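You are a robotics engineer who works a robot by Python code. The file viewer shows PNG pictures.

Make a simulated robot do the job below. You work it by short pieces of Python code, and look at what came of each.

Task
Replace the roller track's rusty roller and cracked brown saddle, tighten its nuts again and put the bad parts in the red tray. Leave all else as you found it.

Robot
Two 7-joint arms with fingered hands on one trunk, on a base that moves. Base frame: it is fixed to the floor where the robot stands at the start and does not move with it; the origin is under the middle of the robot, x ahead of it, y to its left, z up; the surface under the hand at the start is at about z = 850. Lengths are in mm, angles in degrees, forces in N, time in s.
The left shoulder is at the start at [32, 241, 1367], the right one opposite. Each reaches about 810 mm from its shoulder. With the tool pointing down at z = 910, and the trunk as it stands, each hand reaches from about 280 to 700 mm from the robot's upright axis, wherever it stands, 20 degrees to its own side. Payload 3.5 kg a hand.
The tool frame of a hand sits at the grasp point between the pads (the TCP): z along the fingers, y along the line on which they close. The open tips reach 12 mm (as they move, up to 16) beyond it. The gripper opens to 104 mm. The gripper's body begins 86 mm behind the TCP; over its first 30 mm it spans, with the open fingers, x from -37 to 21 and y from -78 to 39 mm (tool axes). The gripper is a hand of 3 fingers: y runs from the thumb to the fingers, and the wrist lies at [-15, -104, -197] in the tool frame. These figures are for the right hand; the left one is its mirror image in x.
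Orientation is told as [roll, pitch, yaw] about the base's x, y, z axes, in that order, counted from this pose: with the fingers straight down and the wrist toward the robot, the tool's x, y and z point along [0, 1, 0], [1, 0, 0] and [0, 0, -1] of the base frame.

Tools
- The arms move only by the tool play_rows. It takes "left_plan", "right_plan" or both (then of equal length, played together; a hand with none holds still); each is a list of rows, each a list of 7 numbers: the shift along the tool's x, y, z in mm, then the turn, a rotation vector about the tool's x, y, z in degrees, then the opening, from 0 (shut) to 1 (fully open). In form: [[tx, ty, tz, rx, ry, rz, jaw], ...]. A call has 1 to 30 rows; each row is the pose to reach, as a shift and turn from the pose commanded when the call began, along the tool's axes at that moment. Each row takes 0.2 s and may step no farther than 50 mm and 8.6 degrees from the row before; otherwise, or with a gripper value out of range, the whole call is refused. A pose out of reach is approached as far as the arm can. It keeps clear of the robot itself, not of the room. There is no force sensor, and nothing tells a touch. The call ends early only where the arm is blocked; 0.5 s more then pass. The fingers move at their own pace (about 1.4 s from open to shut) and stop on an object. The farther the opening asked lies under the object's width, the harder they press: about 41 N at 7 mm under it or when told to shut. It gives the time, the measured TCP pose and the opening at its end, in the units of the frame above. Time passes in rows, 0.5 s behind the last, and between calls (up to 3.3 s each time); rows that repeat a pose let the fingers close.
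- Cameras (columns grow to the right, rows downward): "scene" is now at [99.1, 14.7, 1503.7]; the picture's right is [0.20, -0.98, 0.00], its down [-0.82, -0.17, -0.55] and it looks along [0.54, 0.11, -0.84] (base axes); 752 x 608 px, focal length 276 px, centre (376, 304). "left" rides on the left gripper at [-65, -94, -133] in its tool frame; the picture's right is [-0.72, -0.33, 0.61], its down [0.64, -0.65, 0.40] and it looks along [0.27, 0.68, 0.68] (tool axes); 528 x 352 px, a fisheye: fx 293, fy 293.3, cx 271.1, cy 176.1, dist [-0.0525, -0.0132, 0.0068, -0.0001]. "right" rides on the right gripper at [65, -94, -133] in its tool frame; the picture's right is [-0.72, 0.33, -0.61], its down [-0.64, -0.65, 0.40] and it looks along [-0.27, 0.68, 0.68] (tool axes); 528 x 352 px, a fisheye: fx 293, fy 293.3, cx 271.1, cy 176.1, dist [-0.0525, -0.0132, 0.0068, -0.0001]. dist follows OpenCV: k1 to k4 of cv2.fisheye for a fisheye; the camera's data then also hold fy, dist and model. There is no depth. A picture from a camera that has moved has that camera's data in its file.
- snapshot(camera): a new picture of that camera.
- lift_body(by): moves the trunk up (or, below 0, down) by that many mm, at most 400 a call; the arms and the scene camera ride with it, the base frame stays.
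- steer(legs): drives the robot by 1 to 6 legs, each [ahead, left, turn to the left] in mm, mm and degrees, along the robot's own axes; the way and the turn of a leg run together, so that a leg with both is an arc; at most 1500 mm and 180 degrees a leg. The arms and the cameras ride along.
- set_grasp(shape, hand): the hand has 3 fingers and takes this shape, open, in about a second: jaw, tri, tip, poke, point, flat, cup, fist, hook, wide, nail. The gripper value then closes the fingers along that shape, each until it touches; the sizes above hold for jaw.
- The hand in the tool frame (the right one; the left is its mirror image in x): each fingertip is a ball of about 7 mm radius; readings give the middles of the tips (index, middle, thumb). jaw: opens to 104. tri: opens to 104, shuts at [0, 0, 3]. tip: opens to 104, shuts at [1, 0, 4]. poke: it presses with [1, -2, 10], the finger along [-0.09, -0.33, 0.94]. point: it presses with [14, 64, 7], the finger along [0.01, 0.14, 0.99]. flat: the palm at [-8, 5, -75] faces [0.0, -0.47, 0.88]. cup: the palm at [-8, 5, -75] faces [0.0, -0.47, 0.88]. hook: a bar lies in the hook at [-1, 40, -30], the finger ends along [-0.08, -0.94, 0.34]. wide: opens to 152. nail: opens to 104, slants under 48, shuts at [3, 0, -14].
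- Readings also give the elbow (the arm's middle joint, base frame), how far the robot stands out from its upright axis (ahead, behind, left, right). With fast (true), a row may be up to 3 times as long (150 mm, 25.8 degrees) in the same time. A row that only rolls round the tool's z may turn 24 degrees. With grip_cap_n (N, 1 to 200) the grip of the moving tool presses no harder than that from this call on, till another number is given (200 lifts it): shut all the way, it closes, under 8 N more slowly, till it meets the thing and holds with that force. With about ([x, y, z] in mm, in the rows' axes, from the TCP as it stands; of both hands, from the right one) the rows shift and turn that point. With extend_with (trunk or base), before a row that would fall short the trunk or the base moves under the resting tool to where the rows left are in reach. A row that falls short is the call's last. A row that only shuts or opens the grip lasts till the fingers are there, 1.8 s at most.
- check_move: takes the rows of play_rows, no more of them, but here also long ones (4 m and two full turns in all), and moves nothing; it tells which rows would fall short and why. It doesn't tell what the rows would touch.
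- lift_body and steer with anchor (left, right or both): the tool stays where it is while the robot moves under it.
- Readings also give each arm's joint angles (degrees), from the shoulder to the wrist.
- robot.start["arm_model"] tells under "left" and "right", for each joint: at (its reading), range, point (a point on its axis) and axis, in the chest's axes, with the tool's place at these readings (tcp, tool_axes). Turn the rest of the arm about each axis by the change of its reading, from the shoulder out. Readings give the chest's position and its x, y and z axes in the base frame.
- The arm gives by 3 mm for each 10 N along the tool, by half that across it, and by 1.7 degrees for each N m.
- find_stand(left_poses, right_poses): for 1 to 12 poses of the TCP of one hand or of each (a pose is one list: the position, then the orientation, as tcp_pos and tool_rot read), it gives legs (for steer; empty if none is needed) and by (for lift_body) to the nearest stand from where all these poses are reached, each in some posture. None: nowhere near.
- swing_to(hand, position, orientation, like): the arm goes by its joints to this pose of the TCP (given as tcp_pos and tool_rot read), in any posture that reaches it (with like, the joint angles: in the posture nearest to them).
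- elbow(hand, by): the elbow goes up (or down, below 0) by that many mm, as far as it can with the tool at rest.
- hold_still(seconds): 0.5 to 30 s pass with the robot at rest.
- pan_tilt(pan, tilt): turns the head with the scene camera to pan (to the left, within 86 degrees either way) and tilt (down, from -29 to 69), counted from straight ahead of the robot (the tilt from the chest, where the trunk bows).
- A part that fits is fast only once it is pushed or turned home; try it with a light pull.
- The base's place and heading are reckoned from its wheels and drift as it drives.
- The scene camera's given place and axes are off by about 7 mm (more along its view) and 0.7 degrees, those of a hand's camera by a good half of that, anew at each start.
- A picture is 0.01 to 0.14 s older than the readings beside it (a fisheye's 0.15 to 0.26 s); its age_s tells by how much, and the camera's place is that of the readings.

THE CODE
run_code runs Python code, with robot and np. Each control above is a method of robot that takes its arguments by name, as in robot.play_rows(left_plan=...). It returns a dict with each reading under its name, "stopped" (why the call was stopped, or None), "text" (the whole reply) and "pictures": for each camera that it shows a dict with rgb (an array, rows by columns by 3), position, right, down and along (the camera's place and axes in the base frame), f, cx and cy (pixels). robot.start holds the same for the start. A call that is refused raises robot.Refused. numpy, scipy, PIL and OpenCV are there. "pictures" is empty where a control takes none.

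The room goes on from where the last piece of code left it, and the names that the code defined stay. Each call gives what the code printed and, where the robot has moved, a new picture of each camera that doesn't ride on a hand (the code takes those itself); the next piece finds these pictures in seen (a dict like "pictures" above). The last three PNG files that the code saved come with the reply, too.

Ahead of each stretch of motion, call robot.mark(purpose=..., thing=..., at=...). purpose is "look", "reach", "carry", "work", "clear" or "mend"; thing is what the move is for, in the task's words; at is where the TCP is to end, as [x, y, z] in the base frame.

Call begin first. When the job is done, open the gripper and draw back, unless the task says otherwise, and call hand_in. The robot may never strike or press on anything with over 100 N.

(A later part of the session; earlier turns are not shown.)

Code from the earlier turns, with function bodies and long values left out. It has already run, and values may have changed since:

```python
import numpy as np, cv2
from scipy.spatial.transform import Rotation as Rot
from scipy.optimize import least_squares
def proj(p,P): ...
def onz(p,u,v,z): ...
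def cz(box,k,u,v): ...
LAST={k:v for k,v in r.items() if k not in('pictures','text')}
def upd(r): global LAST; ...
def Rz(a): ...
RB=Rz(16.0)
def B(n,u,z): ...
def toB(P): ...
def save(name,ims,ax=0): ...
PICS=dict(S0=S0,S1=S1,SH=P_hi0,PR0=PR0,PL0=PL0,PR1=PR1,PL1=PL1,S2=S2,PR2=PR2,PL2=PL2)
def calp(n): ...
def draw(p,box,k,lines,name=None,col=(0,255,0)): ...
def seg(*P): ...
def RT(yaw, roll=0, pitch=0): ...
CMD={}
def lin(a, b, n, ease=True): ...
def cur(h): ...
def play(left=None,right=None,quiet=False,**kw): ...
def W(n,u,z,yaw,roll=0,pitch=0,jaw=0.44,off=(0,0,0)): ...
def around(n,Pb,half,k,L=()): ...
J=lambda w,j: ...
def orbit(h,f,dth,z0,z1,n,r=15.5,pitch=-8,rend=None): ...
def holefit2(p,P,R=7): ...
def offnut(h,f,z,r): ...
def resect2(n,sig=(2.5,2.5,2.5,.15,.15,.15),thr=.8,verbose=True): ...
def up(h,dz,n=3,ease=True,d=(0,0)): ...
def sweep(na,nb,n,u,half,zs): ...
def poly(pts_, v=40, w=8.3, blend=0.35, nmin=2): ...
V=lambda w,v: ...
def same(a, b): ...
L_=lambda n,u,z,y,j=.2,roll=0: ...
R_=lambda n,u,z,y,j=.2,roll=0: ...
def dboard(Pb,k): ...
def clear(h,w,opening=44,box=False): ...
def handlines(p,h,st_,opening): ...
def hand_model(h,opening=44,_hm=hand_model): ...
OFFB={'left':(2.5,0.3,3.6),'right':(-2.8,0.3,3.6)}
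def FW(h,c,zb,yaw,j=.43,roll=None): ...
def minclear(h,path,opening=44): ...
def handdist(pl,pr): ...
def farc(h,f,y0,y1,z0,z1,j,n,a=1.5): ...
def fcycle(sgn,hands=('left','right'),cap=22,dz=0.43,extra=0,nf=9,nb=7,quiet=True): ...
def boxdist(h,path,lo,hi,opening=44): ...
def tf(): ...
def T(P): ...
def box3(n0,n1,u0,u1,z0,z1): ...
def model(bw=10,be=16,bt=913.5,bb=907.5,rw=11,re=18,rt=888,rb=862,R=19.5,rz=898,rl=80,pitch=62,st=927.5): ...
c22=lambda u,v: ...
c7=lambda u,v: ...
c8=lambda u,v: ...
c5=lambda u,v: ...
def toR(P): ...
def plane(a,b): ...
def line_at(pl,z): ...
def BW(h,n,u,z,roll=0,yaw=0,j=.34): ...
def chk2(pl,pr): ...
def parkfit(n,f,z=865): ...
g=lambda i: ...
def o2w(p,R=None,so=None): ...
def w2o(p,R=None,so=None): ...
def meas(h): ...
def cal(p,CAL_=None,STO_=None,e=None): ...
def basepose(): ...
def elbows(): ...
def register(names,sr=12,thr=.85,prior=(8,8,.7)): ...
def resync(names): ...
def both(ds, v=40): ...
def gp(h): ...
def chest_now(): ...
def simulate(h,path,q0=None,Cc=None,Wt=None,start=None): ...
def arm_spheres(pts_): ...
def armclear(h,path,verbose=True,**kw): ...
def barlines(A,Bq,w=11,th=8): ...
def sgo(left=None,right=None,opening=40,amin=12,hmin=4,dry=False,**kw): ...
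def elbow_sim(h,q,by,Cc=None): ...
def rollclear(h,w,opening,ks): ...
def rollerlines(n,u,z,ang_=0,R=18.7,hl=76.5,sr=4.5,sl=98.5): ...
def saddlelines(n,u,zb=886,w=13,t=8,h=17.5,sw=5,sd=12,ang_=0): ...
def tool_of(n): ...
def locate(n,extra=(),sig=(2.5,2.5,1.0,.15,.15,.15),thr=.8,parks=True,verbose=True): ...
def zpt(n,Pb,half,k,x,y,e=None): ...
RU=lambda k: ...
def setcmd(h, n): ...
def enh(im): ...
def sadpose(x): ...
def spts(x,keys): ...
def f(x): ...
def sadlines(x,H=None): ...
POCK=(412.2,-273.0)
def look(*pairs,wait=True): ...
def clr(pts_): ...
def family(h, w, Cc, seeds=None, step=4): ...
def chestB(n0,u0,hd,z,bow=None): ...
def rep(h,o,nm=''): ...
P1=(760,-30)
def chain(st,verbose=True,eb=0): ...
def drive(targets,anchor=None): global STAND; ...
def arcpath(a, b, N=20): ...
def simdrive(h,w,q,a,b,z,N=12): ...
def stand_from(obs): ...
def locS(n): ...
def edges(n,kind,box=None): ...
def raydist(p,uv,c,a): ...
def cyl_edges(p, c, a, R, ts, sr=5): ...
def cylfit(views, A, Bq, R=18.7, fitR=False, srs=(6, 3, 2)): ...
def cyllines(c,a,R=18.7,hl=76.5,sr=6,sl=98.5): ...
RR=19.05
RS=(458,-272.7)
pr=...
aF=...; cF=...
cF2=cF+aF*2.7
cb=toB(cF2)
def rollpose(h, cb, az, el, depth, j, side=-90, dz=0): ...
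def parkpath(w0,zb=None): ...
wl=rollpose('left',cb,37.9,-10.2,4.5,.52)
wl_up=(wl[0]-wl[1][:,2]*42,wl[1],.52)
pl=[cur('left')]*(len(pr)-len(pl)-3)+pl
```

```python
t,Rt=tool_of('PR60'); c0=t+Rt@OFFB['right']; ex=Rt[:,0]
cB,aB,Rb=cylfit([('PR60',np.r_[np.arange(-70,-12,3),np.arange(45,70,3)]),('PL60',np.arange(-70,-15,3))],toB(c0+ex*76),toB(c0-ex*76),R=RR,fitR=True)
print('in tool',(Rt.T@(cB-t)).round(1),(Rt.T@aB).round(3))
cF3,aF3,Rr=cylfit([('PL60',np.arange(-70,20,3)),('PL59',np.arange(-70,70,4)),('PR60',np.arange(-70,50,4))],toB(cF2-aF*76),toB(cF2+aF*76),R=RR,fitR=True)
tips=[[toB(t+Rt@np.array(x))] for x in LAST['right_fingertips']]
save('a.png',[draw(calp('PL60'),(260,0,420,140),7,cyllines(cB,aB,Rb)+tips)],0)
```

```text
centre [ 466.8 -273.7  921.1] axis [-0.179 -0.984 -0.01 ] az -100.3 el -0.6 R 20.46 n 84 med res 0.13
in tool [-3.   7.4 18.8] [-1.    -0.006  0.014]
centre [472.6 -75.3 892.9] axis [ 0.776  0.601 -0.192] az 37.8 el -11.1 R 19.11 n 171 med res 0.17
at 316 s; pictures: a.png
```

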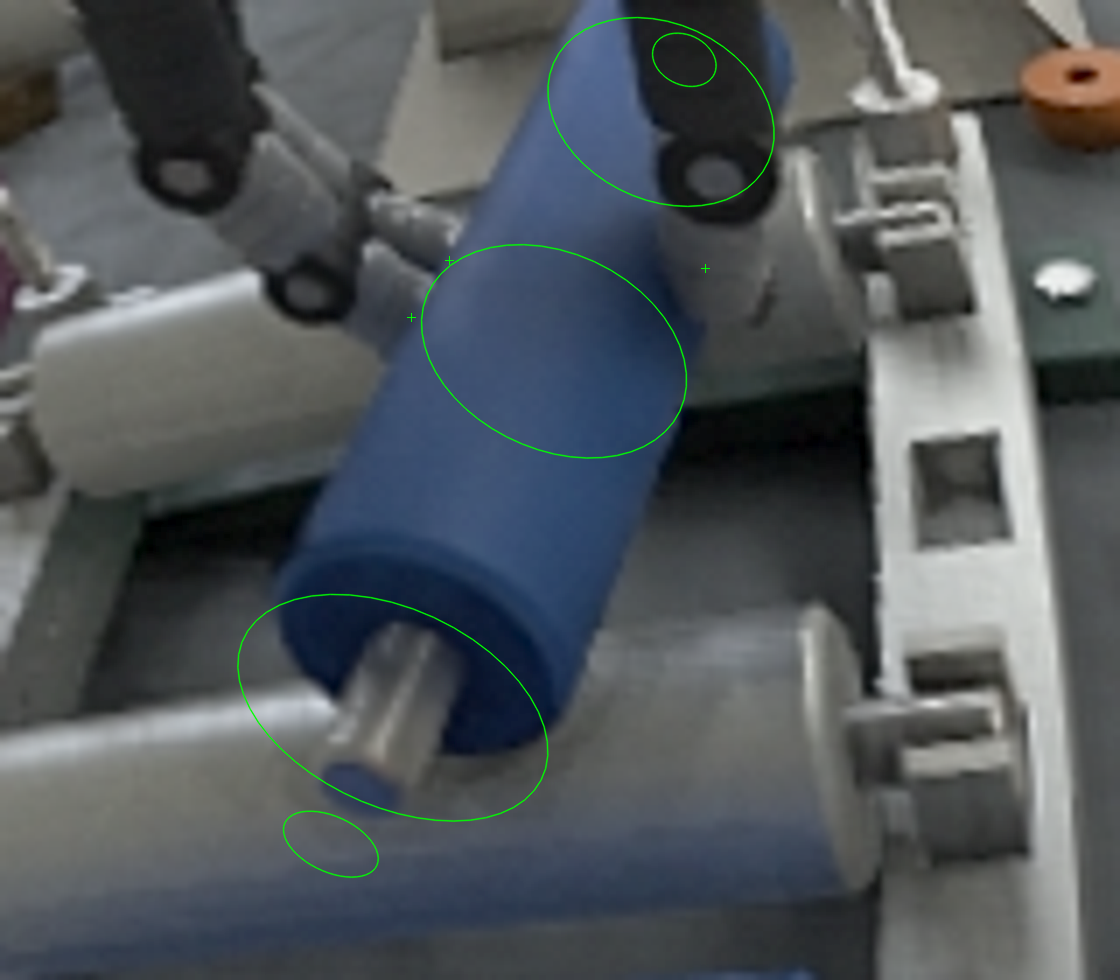

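```python
setcmd('left','PL60')
cb=np.array([472.6,-75.0,893.6])
wl=rollpose('left',cb,37.8,-10.8,4.5,.52)
pl=poly([cur('left'),V(wl,12)],v=12)
c=cur('right'); wr=(c[0]+[0,0,-6.3],c[1],.42)
pr=[J(c,.42)]+lin(J(c,.42),wr,len(pl)-1)
print(len(pl),len(pr))
play(pl+[J(wl,.1)],pr+[J(wr,.1)],grip_cap_n=30)
look(('left','PL61'),('right','PR61')); locate('PL61'); locate('PR61')
for n,h in (('PR61','right'),('PL61','left')):
    t,Rt=tool_of(n); ex=Rt[:,0]; c0=t+Rt@OFFB[h]-Rt[:,2]*3
    ts=np.r_[np.arange(-70,-12,3),np.arange(45,70,3)]; sg=1 if h=='left' else -1
    c_,a_,_=cylfit([(n,ts)],toB(c0-sg*ex*76),toB(c0+sg*ex*76),R=19.08)
    print('   ',n,'in tool frame',(Rt.T@(c_-t)).round(1),(Rt.T@a_).round(3))
save('c.png',[draw(calp(n),(0,0,528,352),2,[]) for n in('PL61','PR61')],0)
```

```text
6 6
t 319.9
  left B [470.2 -77.5 893.3] rot [-10.8   0.  -52.1] err [-0.1 -1.1  0.1] [ 0.  -0.   0.1] w 24.7 tips [[-5.8, 21.3, 4.0], [11.6, 22.7, 3.6], [0.2, -23.0, 2.9]]
  right B [ 459.5 -270.2  930.9] rot [ -0.1   0.  -10. ] err [ 1.3 -0.3 -0.1] [-0.1   0.02  0.  ] w 25.8 tips [[6.6, 20.7, 4.2], [-10.1, 21.7, 4.5], [0.7, -23.0, 3.3]]
PL61 {'bL': 0.2, 'bR': 0.5, 'pFL': 0.2, 'pNR': 0.4, 'pNL': 0.1} 
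   true tool - reading [-0.4  0.5 -0.5]  true - CMD [ 0.7 -0.4  0.2] [-0.01 -0.03  0.22] ball [472.6 -75.9 889.4]
PR61 {'pFL': 0.0} 
   true tool - reading [ 0.   0.7 -0. ]  true - CMD [ 1.6 -0.5 -0.2] [-0.07  0.12 -0.15] ball [ 459.6 -273.2  927.2]
centre [ 458.9 -273.1  932.6] axis [-0.165 -0.986 -0.014] az -99.5 el -0.8 R 19.08 n 50 med res 0.03
    PR61 in tool frame [-2.8 -0.4 -1.8] [-1.     0.012  0.016]
centre [473.5 -75.6 893.9] axis [ 0.775  0.592 -0.222] az 37.4 el -12.8 R 19.08 n 43 med res 0.05
    PL61 in tool frame [ 2.5  0.6 -1. ] [0.999 0.011 0.035]
at 320 s; pictures: scene, c.png
```

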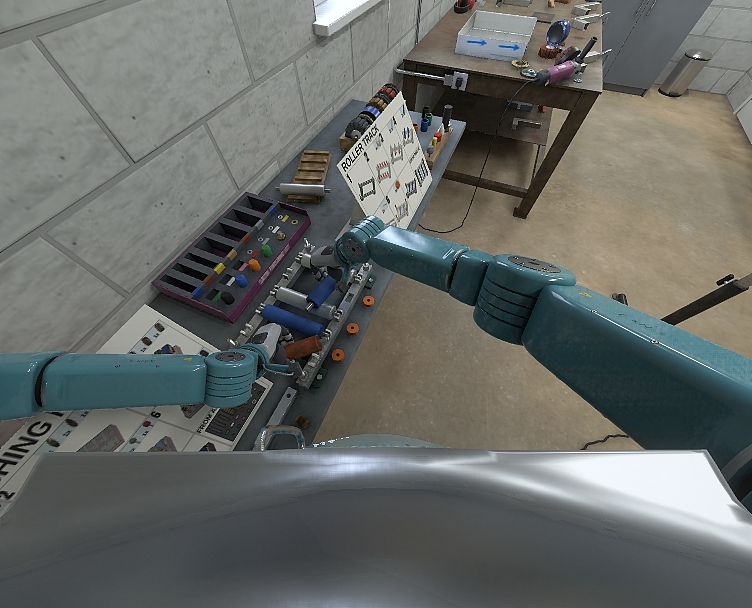

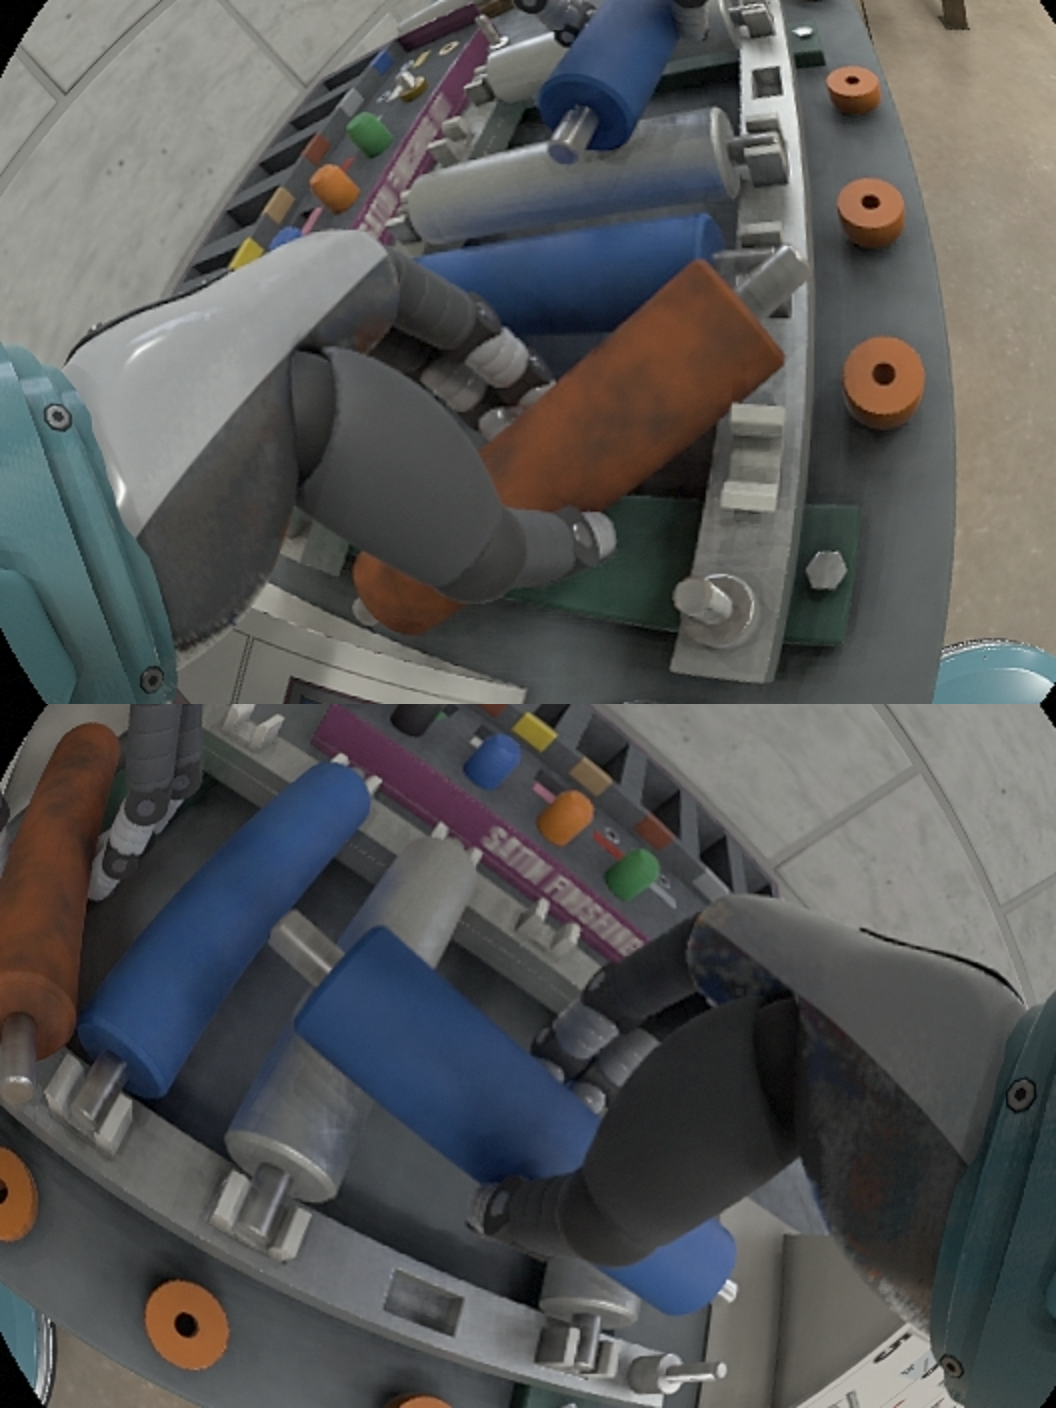

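```python
P1=(742,-26)
def rollerboard(h,path):
    m=[]
    for w in path:
        X=(w[0]+(np.array(OFFB[h])+[0,0,-4.5])@w[1].T+np.linspace(-92,92,13)[:,None]*w[1][:,0])@RB; R=np.where(np.abs(np.linspace(-92,92,13))>65,12,19); m.append((np.minimum(dboard(X,'L'),dboard(X,'R'))-R).min())
    return np.round(m)
c=cur('left'); w=BW('left',*P1,866.0,-1.5,-90,.1)
p1=poly([c,V((c[0]+RB@[-3,-8,40],c[1],.1),15),BW('left',520,-135,1005,0,-75,.1),BW('left',725,-160,995,0,-90,.1),BW('left',P1[0],P1[1]-4,965,0,-90,.1),BW('left',*P1,885,-1.5,-90,.1),V(w,8)],v=32)
print(rollerboard('left',p1),handdist(p1,[cur('right')]*len(p1)).min(),boxdist('left',p1,[672,-505,850],[930,-88,925],36).min(),boxdist('left',p1,[769,28,850],[925,305,887],42).min())
robot.mark(purpose='carry',thing='rusty roller',at=B(*P1,870).tolist())
sgo(p1,None,opening=36)
look(('left','PL62'),('scene','S62'))
save('c.png',[draw(calp('PL62'),(0,0,528,352),3,[])],0)
```

```text
[ 16.  17.  16.  26.  48.  73.  93. 104. 116. 125. 131. 137. 146. 141. 118.  97.  83.  76.  87. 100. 111. 116. 119. 120.] 76.0 7.7 20.8
 arm left {'wallL': (113, 17), 'boardL': (32, 0), 'bench': (97, 23)} ik err 0.1 end elbow [ 675.  248. 1273.] q [ 44.  69. -89.  73. 145. -14. -72.]
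  hand left rows 24 board 15 (10.5, [-65.0, -97.0, -137.0]) wall 119
t 326.2
  left B [742.5 -26.9 871.3] rot [ -1.4  -0.2 -90. ] err [ 2.9 -1.2  1.6] [-0.2 -0.1  0. ] w 24.5 tips [[-5.8, 21.3, 4.0], [11.6, 22.7, 3.6], [0.2, -23.0, 2.9]]
{'left': [673.0, 251.0, 1273.0], 'right': [106.0, -176.0, 1217.0]}
at 327 s; pictures: scene, c.png
```

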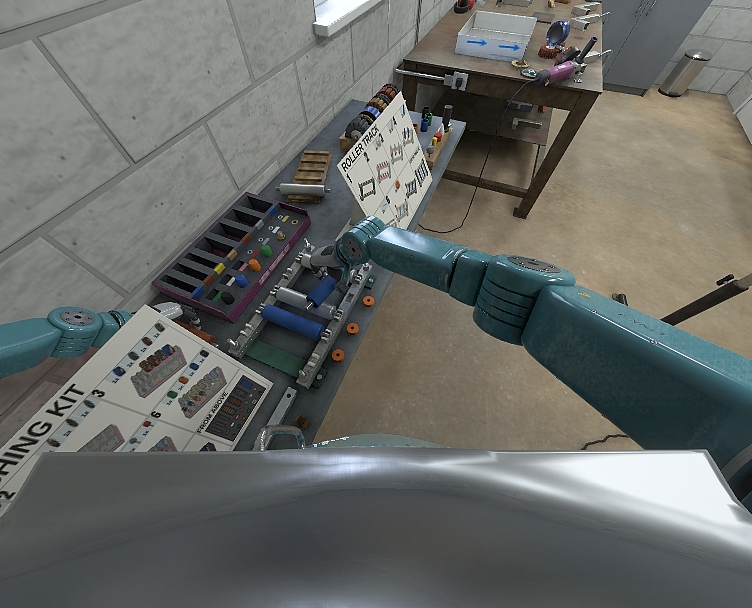

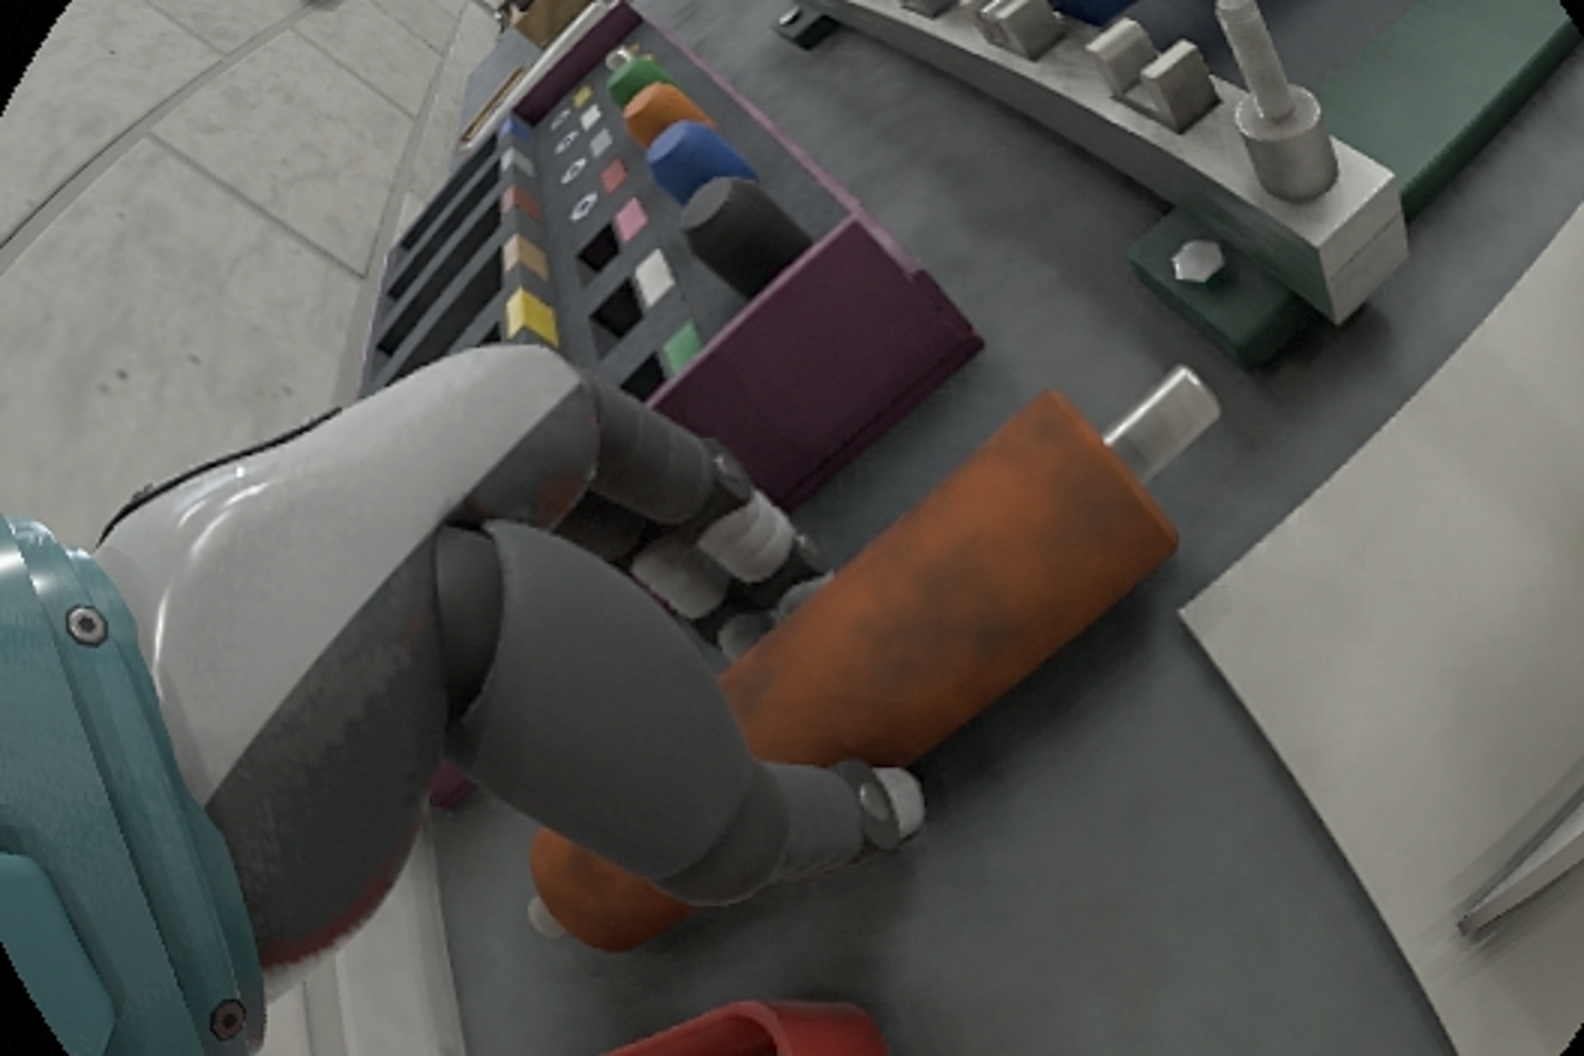

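```python
c=cur('left'); c1=(c[0]+[0,0,-1],c[1],.43)
robot.mark(purpose='clear',thing='rusty roller',at=B(*P1,945).tolist())
play([J(c1,.1),c1],None)
SPARE=[728,232]; yS=-170
robot.mark(purpose='reach',thing='spare saddle',at=B(*SPARE,873).tolist())
p2=poly([cur('left'),V(BW('left',*P1,905,0,-90,.43),18),BW('left',748,-10,945,0,-98,.43),BW('left',742,160,950,0,-150,.4),BW('left',*SPARE,915,0,yS,.38)],v=40)
print(boxdist('left',p2,[769,28,850],[925,305,887],42).min())
sgo(p2,None)
look(('left','PL63'),('scene','S63'))
save('c.png',[draw(calp('PL63'),(0,0,528,352),3,saddlelines(*SPARE,851.5,12.8,6.8,25,8.2,15,100))],0)
```

```text
t 328.2
  left B [740.1 -28.1 870.1] rot [ -1.4   0.  -89.8] err [ 0.5 -2.4  1.4] [ 0.  -0.1  0.2] w 46.1 tips [[-6.1, 29.7, 4.7], [10.8, 29.9, 4.1], [0.1, -31.2, 2.6]]
22.4
 arm left {'wallL': (71, 10), 'wallB': (54, 10), 'boardL': (57, 0), 'bench': (104, 0)} ik err 0.2 end elbow [ 675.  316. 1333.] q [  37.   87.  -94.   68.  145.  -67. -153.]
  hand left rows 14 board 3 (46.7, [-65.0, -97.0, -137.0]) wall 41
t 331.5
  left B [729.2 232.6 920.4] rot [   0.1    0.  -170. ] err [ 1.3 -1.9  1.8] [-0.1  -0.02  0.  ] w 40.8 tips [[-5.9, 26.7, 3.8], [11.1, 27.0, 3.7], [-0.1, -28.6, 2.9]]
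{'left': [673.0, 317.0, 1330.0], 'right': [106.0, -176.0, 1217.0]}
at 332 s; pictures: scene, c.png
```

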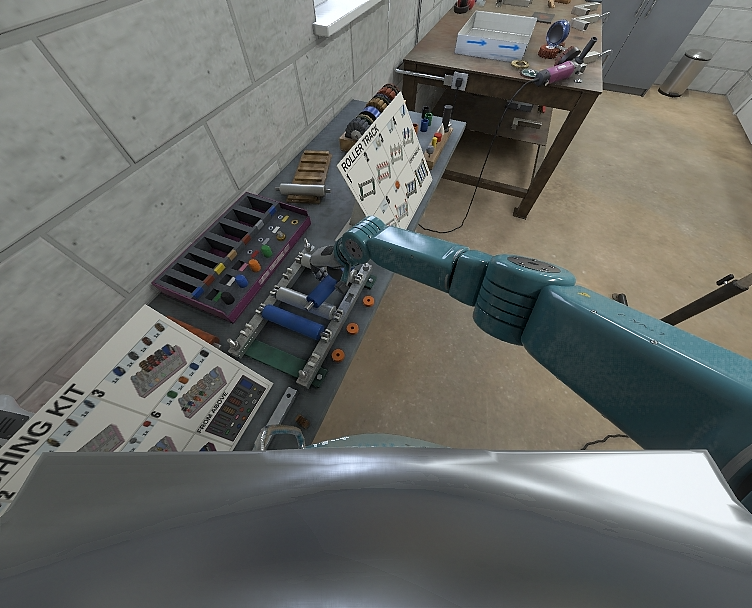

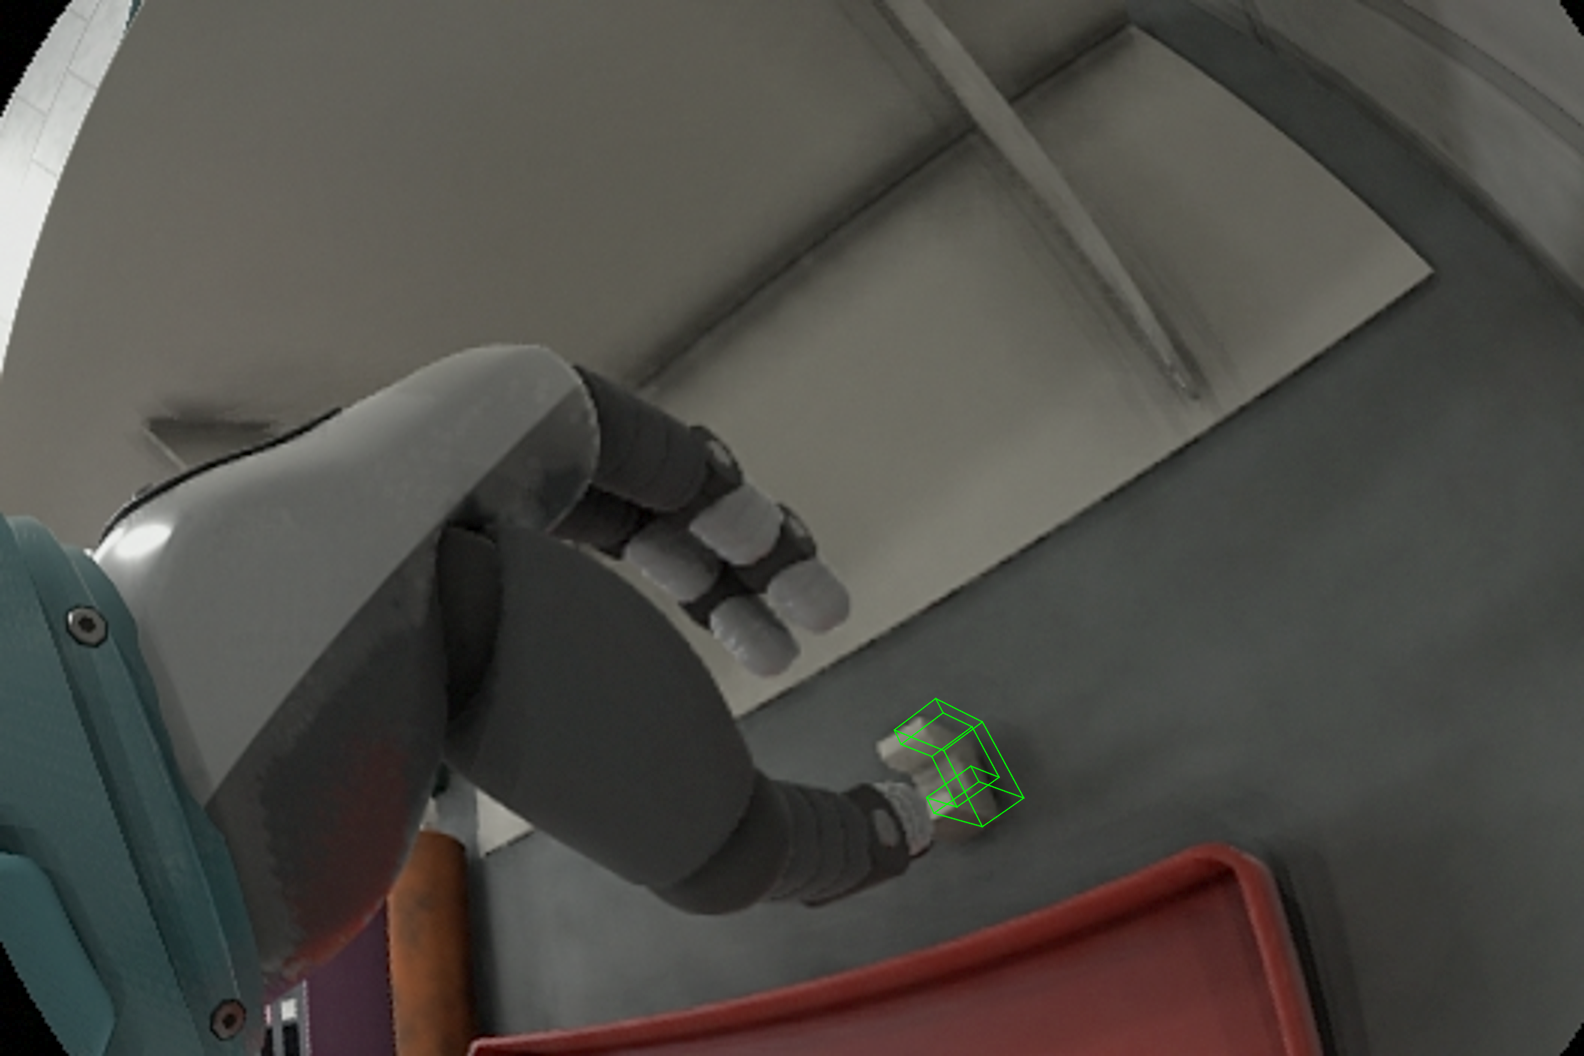

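```python
p=calp('PL63'); print('Lf',toB(onz(p,484/3,856/3,853.4)).round(1),'far corner',toB(onz(p,1433/3,271/3,853.4)).round(1))
print('tray',[toB(onz(p,x/3,y/3,886)).round().tolist() for x,y in [(470,1045),(800,985),(1200,845),(1265,880),(1320,1050)]])
box=(280,225,350,295); save('b.png',[enh(draw(p,box,14,[]))],1)
```

```text
Lf [676.2  -0.1 853.4] far corner [673.4 414.5 853.4]
tray [[770.0, 30.0, 886.0], [774.0, 186.0, 886.0], [778.0, 286.0, 886.0], [791.0, 295.0, 886.0], [828.0, 295.0, 886.0]]
at 332 s; pictures: b.png
```

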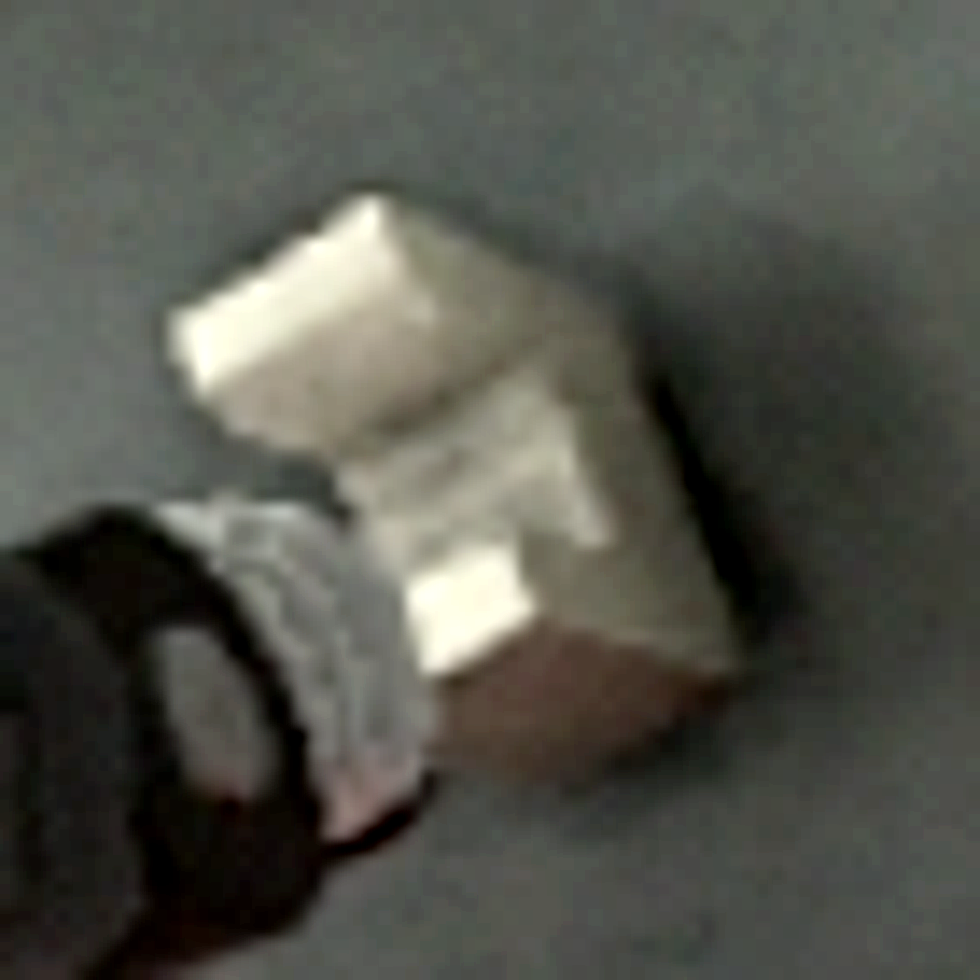

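```python
def spts2(c,R,keys,H=25,t=6.8,w=12.8,sw=8.4,sd=14):
    return np.array([[k[0]*t,np.sign(k[1])*(w if abs(k[1])==1 else sw),{0:H,1:H-sd,2:0}[k[2]]] for k in keys])@R.T+c
oS={(-1,-1,0):(378,192),(1,-1,0):(168,325),(1,-.5,0):(203,395),(-1,.5,0):(510,545),(-1,1,0):(538,612),(-1,-1,2):(612,315),(-1,1,2):(745,672),(1,1,2):(550,790)}
uvS=np.array([cz(box,14,*v) for v in oS.values()])
s=least_squares(lambda x:(proj(p,spts2(np.array([x[0],x[1],851.5]),Rz(x[2]),oS,x[3],x[4],x[5])@RB.T)-uvS).ravel(),[728,226,-80,25,6.8,12.8]); print(s.x.round(2),np.abs(s.fun).round(2))
s2=least_squares(lambda x:(proj(p,spts2(np.array([x[0],x[1],x[3]]),Rz(x[2]),oS,x[4])@RB.T)-uvS).ravel(),[728,226,-80,851.5,25]); print(s2.x.round(2),np.abs(s2.fun).round(2))
x=s.x; L=saddlelines(x[0],x[1],851.5,x[5],x[4],x[3],8.4,14,x[2])
save('b.png',[enh(draw(p,box,12,L)),enh(cv2.resize(around('PL25',[728,232,864],20,20,L),(840,840)))],1)
print(toB(cal(PICS['PL63'])['tool'][0]).round(1),toB(CMD['left'][0]).round(1))
```

```text
[730.47 225.39 -85.83  25.29   7.    12.53] [0.22 0.7  0.51 0.22 0.44 0.17 0.19 0.27 0.34 0.07 0.33 0.77 0.68 0.39 0.07 0.06]
[729.99 224.91 -85.48 850.36  25.31] [0.11 0.64 0.72 0.06 0.1  0.21 0.34 0.29 0.36 0.18 0.73 0.87 0.59 0.6  0.37 0.03]
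[728.6 233.2 920.1] [727.9 234.5 918.6]
at 332 s; pictures: b.png
```

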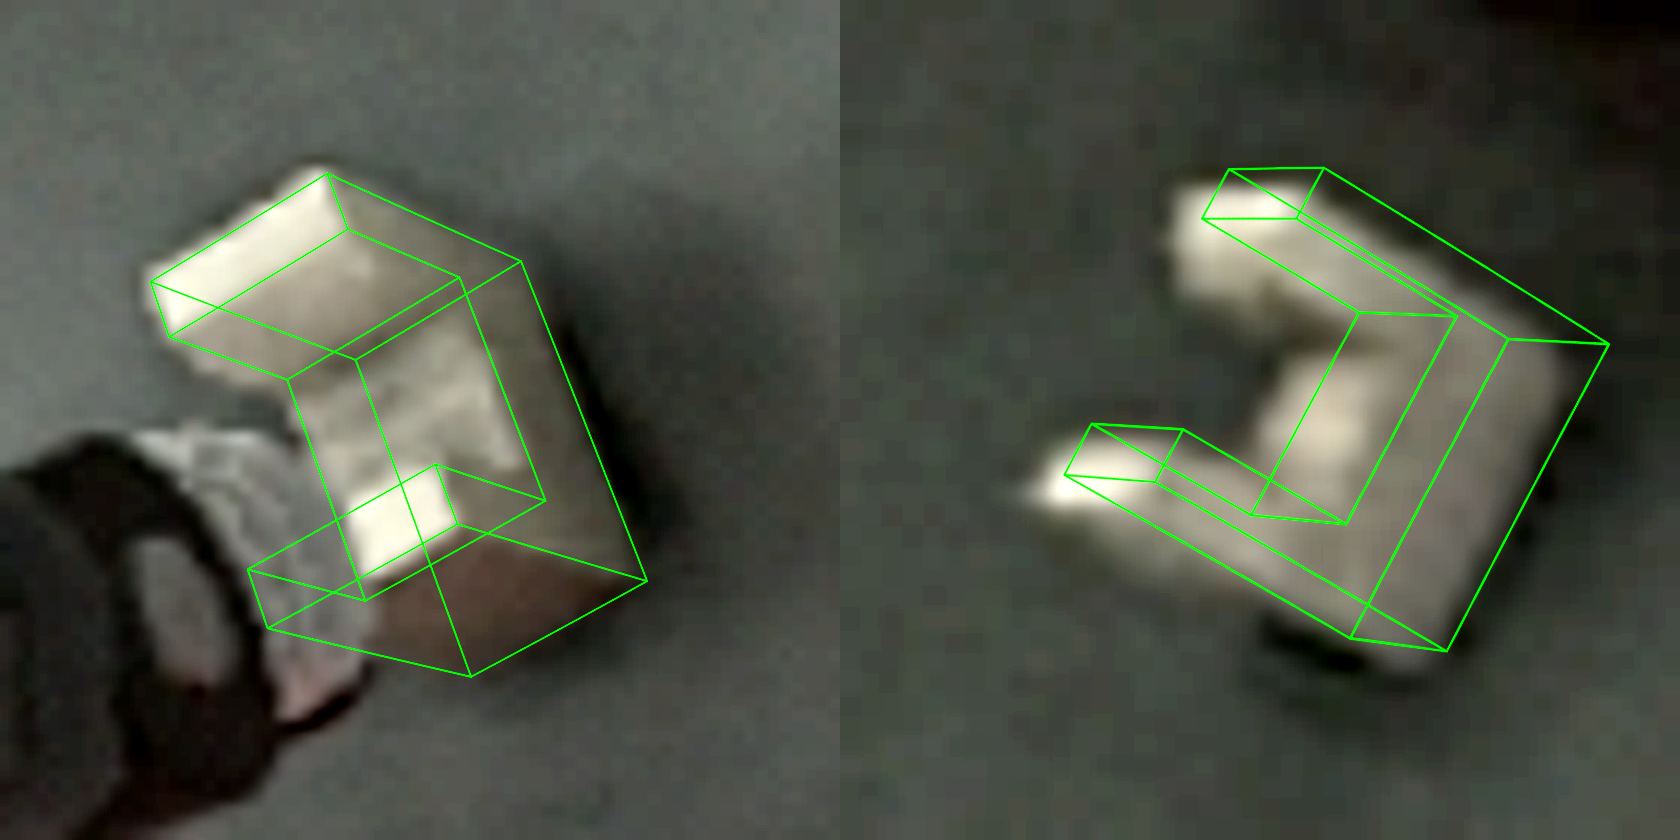

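```python
t,Rt=cal(PICS['PL63'])['tool']; CMD['left']=(t.copy(),CMD['left'][1])
SPARE=[730.3,225.2]; yS=-175.7
w=W(*SPARE,869.3,yS,jaw=.33,off=(1.8,0.3,3.6))
pl=poly([cur('left'),(w[0]+[0,0,24],w[1],.34),V(w,10)],v=12)
print(boxdist('left',pl,[774,28,850],[925,305,887],34).min())
sgo(pl,None,opening=34)
look(('left','PL64'))
save('b.png',[enh(draw(PICS[n],(240,170,330,280),8,[])) for n in('PL64','PL52')],1)
```

```text
-3.0
 arm left {'wallL': (75, 0), 'wallB': (57, 2), 'boardL': (85, 5), 'bench': (101, 5)} ik err 0.2 end elbow [ 672.  290. 1286.] q [  31.   76.  -87.   56.  141.  -69. -158.]
  hand left rows 6 board 0 (97.4, [-5.0, 18.0, -98.0]) wall 44
t 333.4
  left B [730.9 226.  872.1] rot [   0.1    0.1 -175.8] err [ 0.4 -1.  -0.8] [-0.09 -0.11 -0.1 ] w 33.2 tips [[-5.8, 23.7, 4.4], [10.0, 24.4, 3.8], [-0.2, -24.5, 3.2]]
{'left': [669.0, 290.0, 1286.0], 'right': [106.0, -176.0, 1217.0]}
at 334 s; pictures: scene, b.png
```

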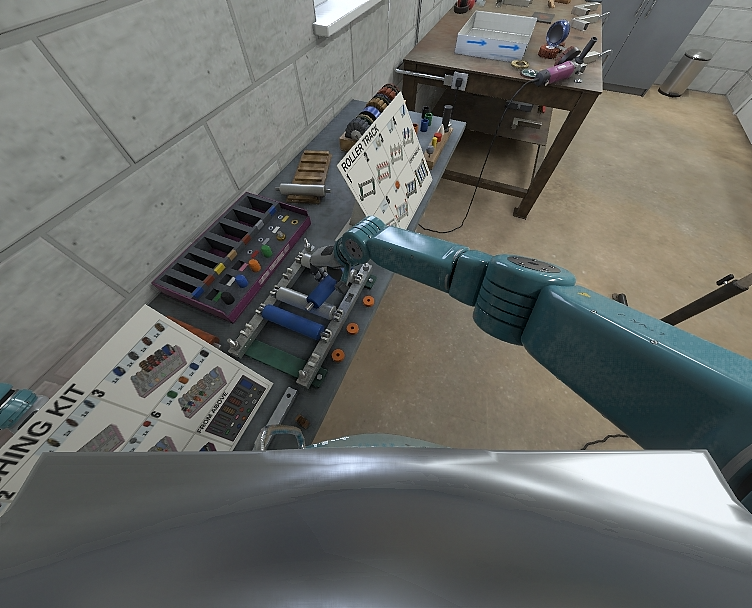

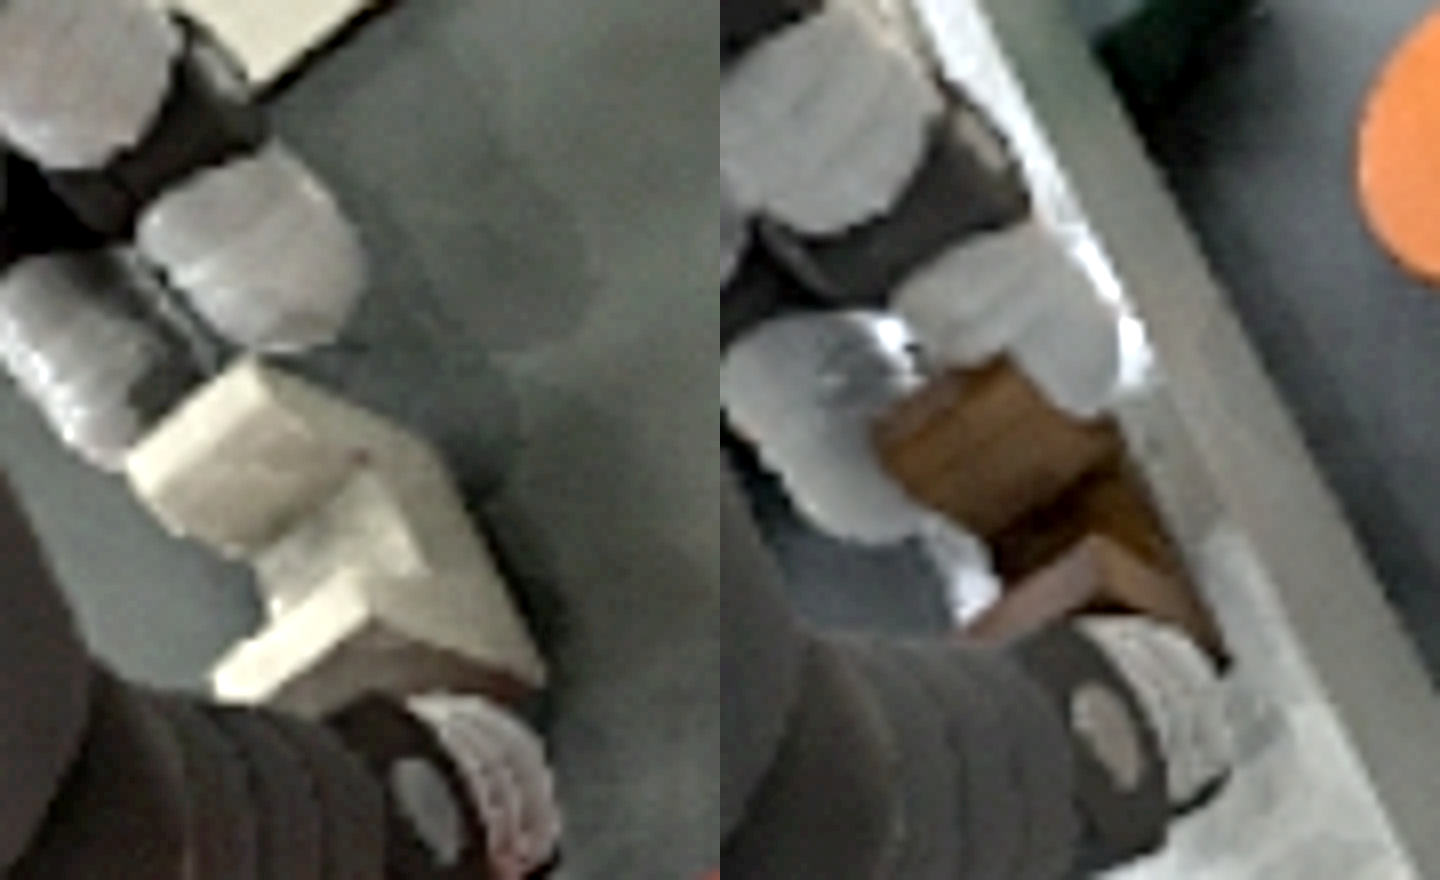

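```python
GB=(240,170,330,280)
def toolcam(n):
    # the picture's camera expressed in its own tool frame
    p=cal(PICS[n]); t,Rt=p['tool']; q=dict(p); q.update(position=Rt.T@(p['position']-t),right=Rt.T@p['right'],down=Rt.T@p['down'],along=Rt.T@p['along']); return q
R_ST=np.diag([1.,-1,-1])   # saddle axes (a,b,up) in the tool frame when held square
SDIM=dict(H=25.3,t=7.0,w=12.6,sw=8.4,sd=14)
def inhand(n,o,k=8,box=GB,prior=None,sig=(3,3,3,4,4,4),draw_=True):
    q=toolcam(n); uv=np.array([cz(box,k,*v) for v in o.values()]); x0=np.array([1.8,.3,21.4,0,0,0]) if prior is None else np.array(prior,float)
    def P(x): return spts2(x[:3],Rot.from_rotvec(np.radians(x[3:])).as_matrix()@R_ST,o,**SDIM)
    s=least_squares(lambda x:np.r_[((proj(q,P(x))-uv)/.4).ravel(),(x-x0)/sig],x0); print(n,'bottom centre',s.x[:3].round(1),'rot',s.x[3:].round(1),'res',np.abs(s.fun[:-6]*.4).max().round(2),'sd',np.sqrt(np.diag(np.linalg.inv(s.jac.T@s.jac))).round(1))
    return s.x
def drawin(n,x,k=8,box=GB):
    R=Rot.from_rotvec(np.radians(x[3:])).as_matrix()@R_ST
    L=[(l@R.T+x[:3])@RB for l in saddlelines(0,0,0,SDIM['w'],SDIM['t'],SDIM['H'],SDIM['sw'],SDIM['sd'])]
    return enh(draw(toolcam(n),box,k,L))
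o64={(-1,-1,0):(252,355),(1,-1,0):(125,455),(1,-.5,0):(148,495),(-1,.5,0):(350,565),(-1,1,0):(370,612),(1,.5,0):(212,680),(-1,-1,2):(435,440),(-1,1,2):(545,675)}
x64=inhand('PL64',o64,sig=(3,3,1,.3,.3,4))
c=cur('left'); play([J(c,.12)],None,grip_cap_n=10)
look(('left','PL65'))
robot.mark(purpose='carry',thing='spare saddle',at=B(*POCK,898).tolist())
play(up('left',32,4),None)
look(('left','PL66'))
save('b.png',[drawin('PL64',x64,7)]+[enh(draw(PICS[n],GB,7,[])) for n in('PL65','PL66')],1)
```

```text
PL64 bottom centre [ 2.5  1.2 22.1] rot [-0.4 -0.1  0. ] res 1.2 sd [0.4 0.5 0.7 0.3 0.3 0.4]
t 335.2
  left B [730.8 226.  872.6] rot [   0.1    0.2 -175.8] err [ 0.3 -1.  -0.3] [-0.08 -0.21 -0.1 ] w 18.8 tips [[-6.1, 9.0, 1.8], [10.8, 19.2, 3.9], [-2.1, -14.9, 2.2]]
t 336.9
  left B [730.8 227.2 903.9] rot [   0.1    0.2 -175.8] err [ 0.4  0.2 -1. ] [-0.08 -0.21 -0.1 ] w 17.8 tips [[-5.0, 6.7, 1.3], [11.6, 19.0, 4.4], [-0.2, -15.1, 2.4]]
at 337 s; pictures: scene, b.png
```

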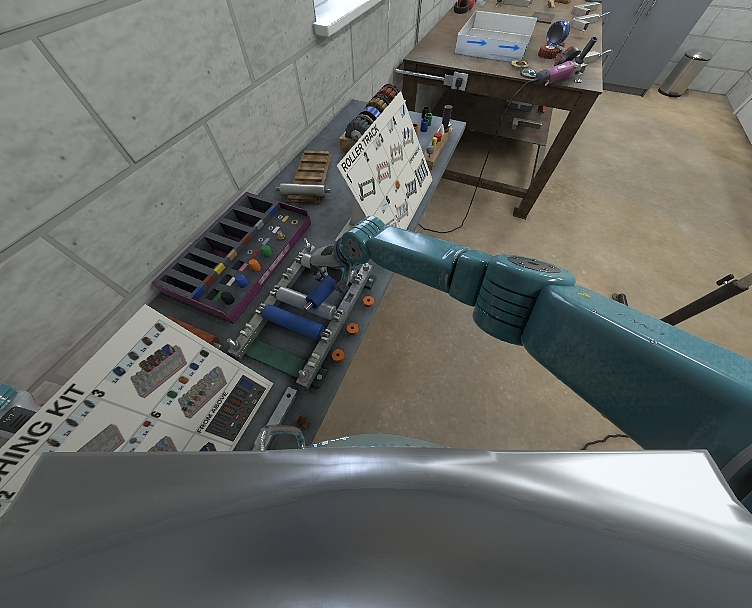

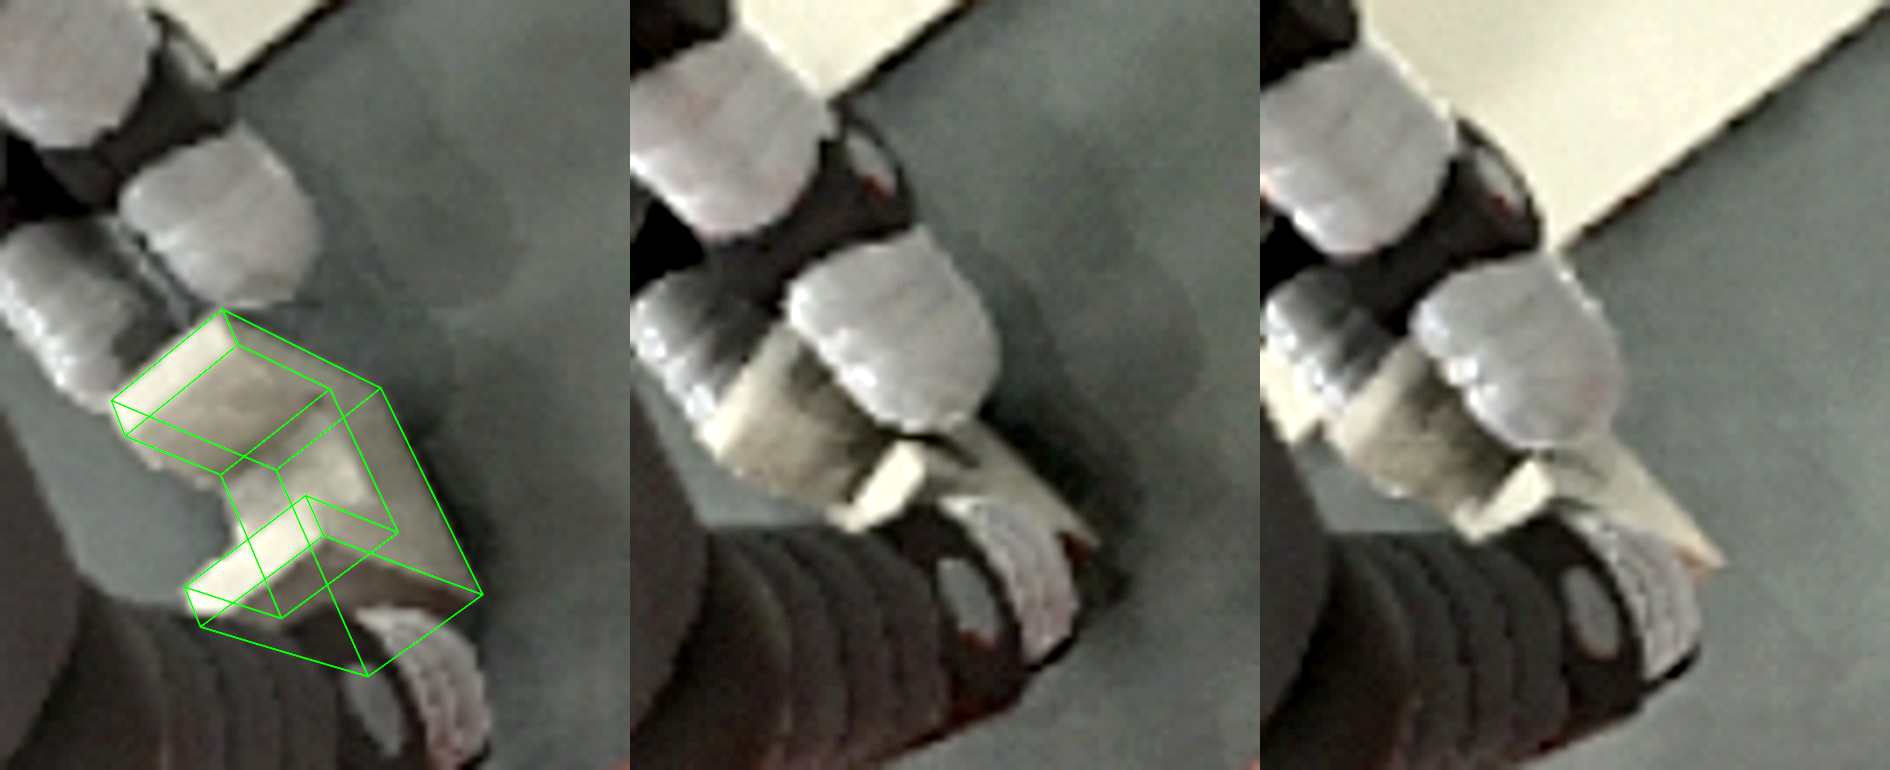

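```python
GB2=(245,200,320,275)
save('b.png',[enh(draw(PICS[n],GB2,12,[])) for n in('PL65','PL66')],1)
p=calp('PL66'); save('c.png',[draw(p,(0,0,528,352),2,[seg([770,30,886],[774,186,886],[778,286,886],[791,295,886],[828,295,886])])],0)
```

```text
at 337 s; pictures: b.png, c.png
```

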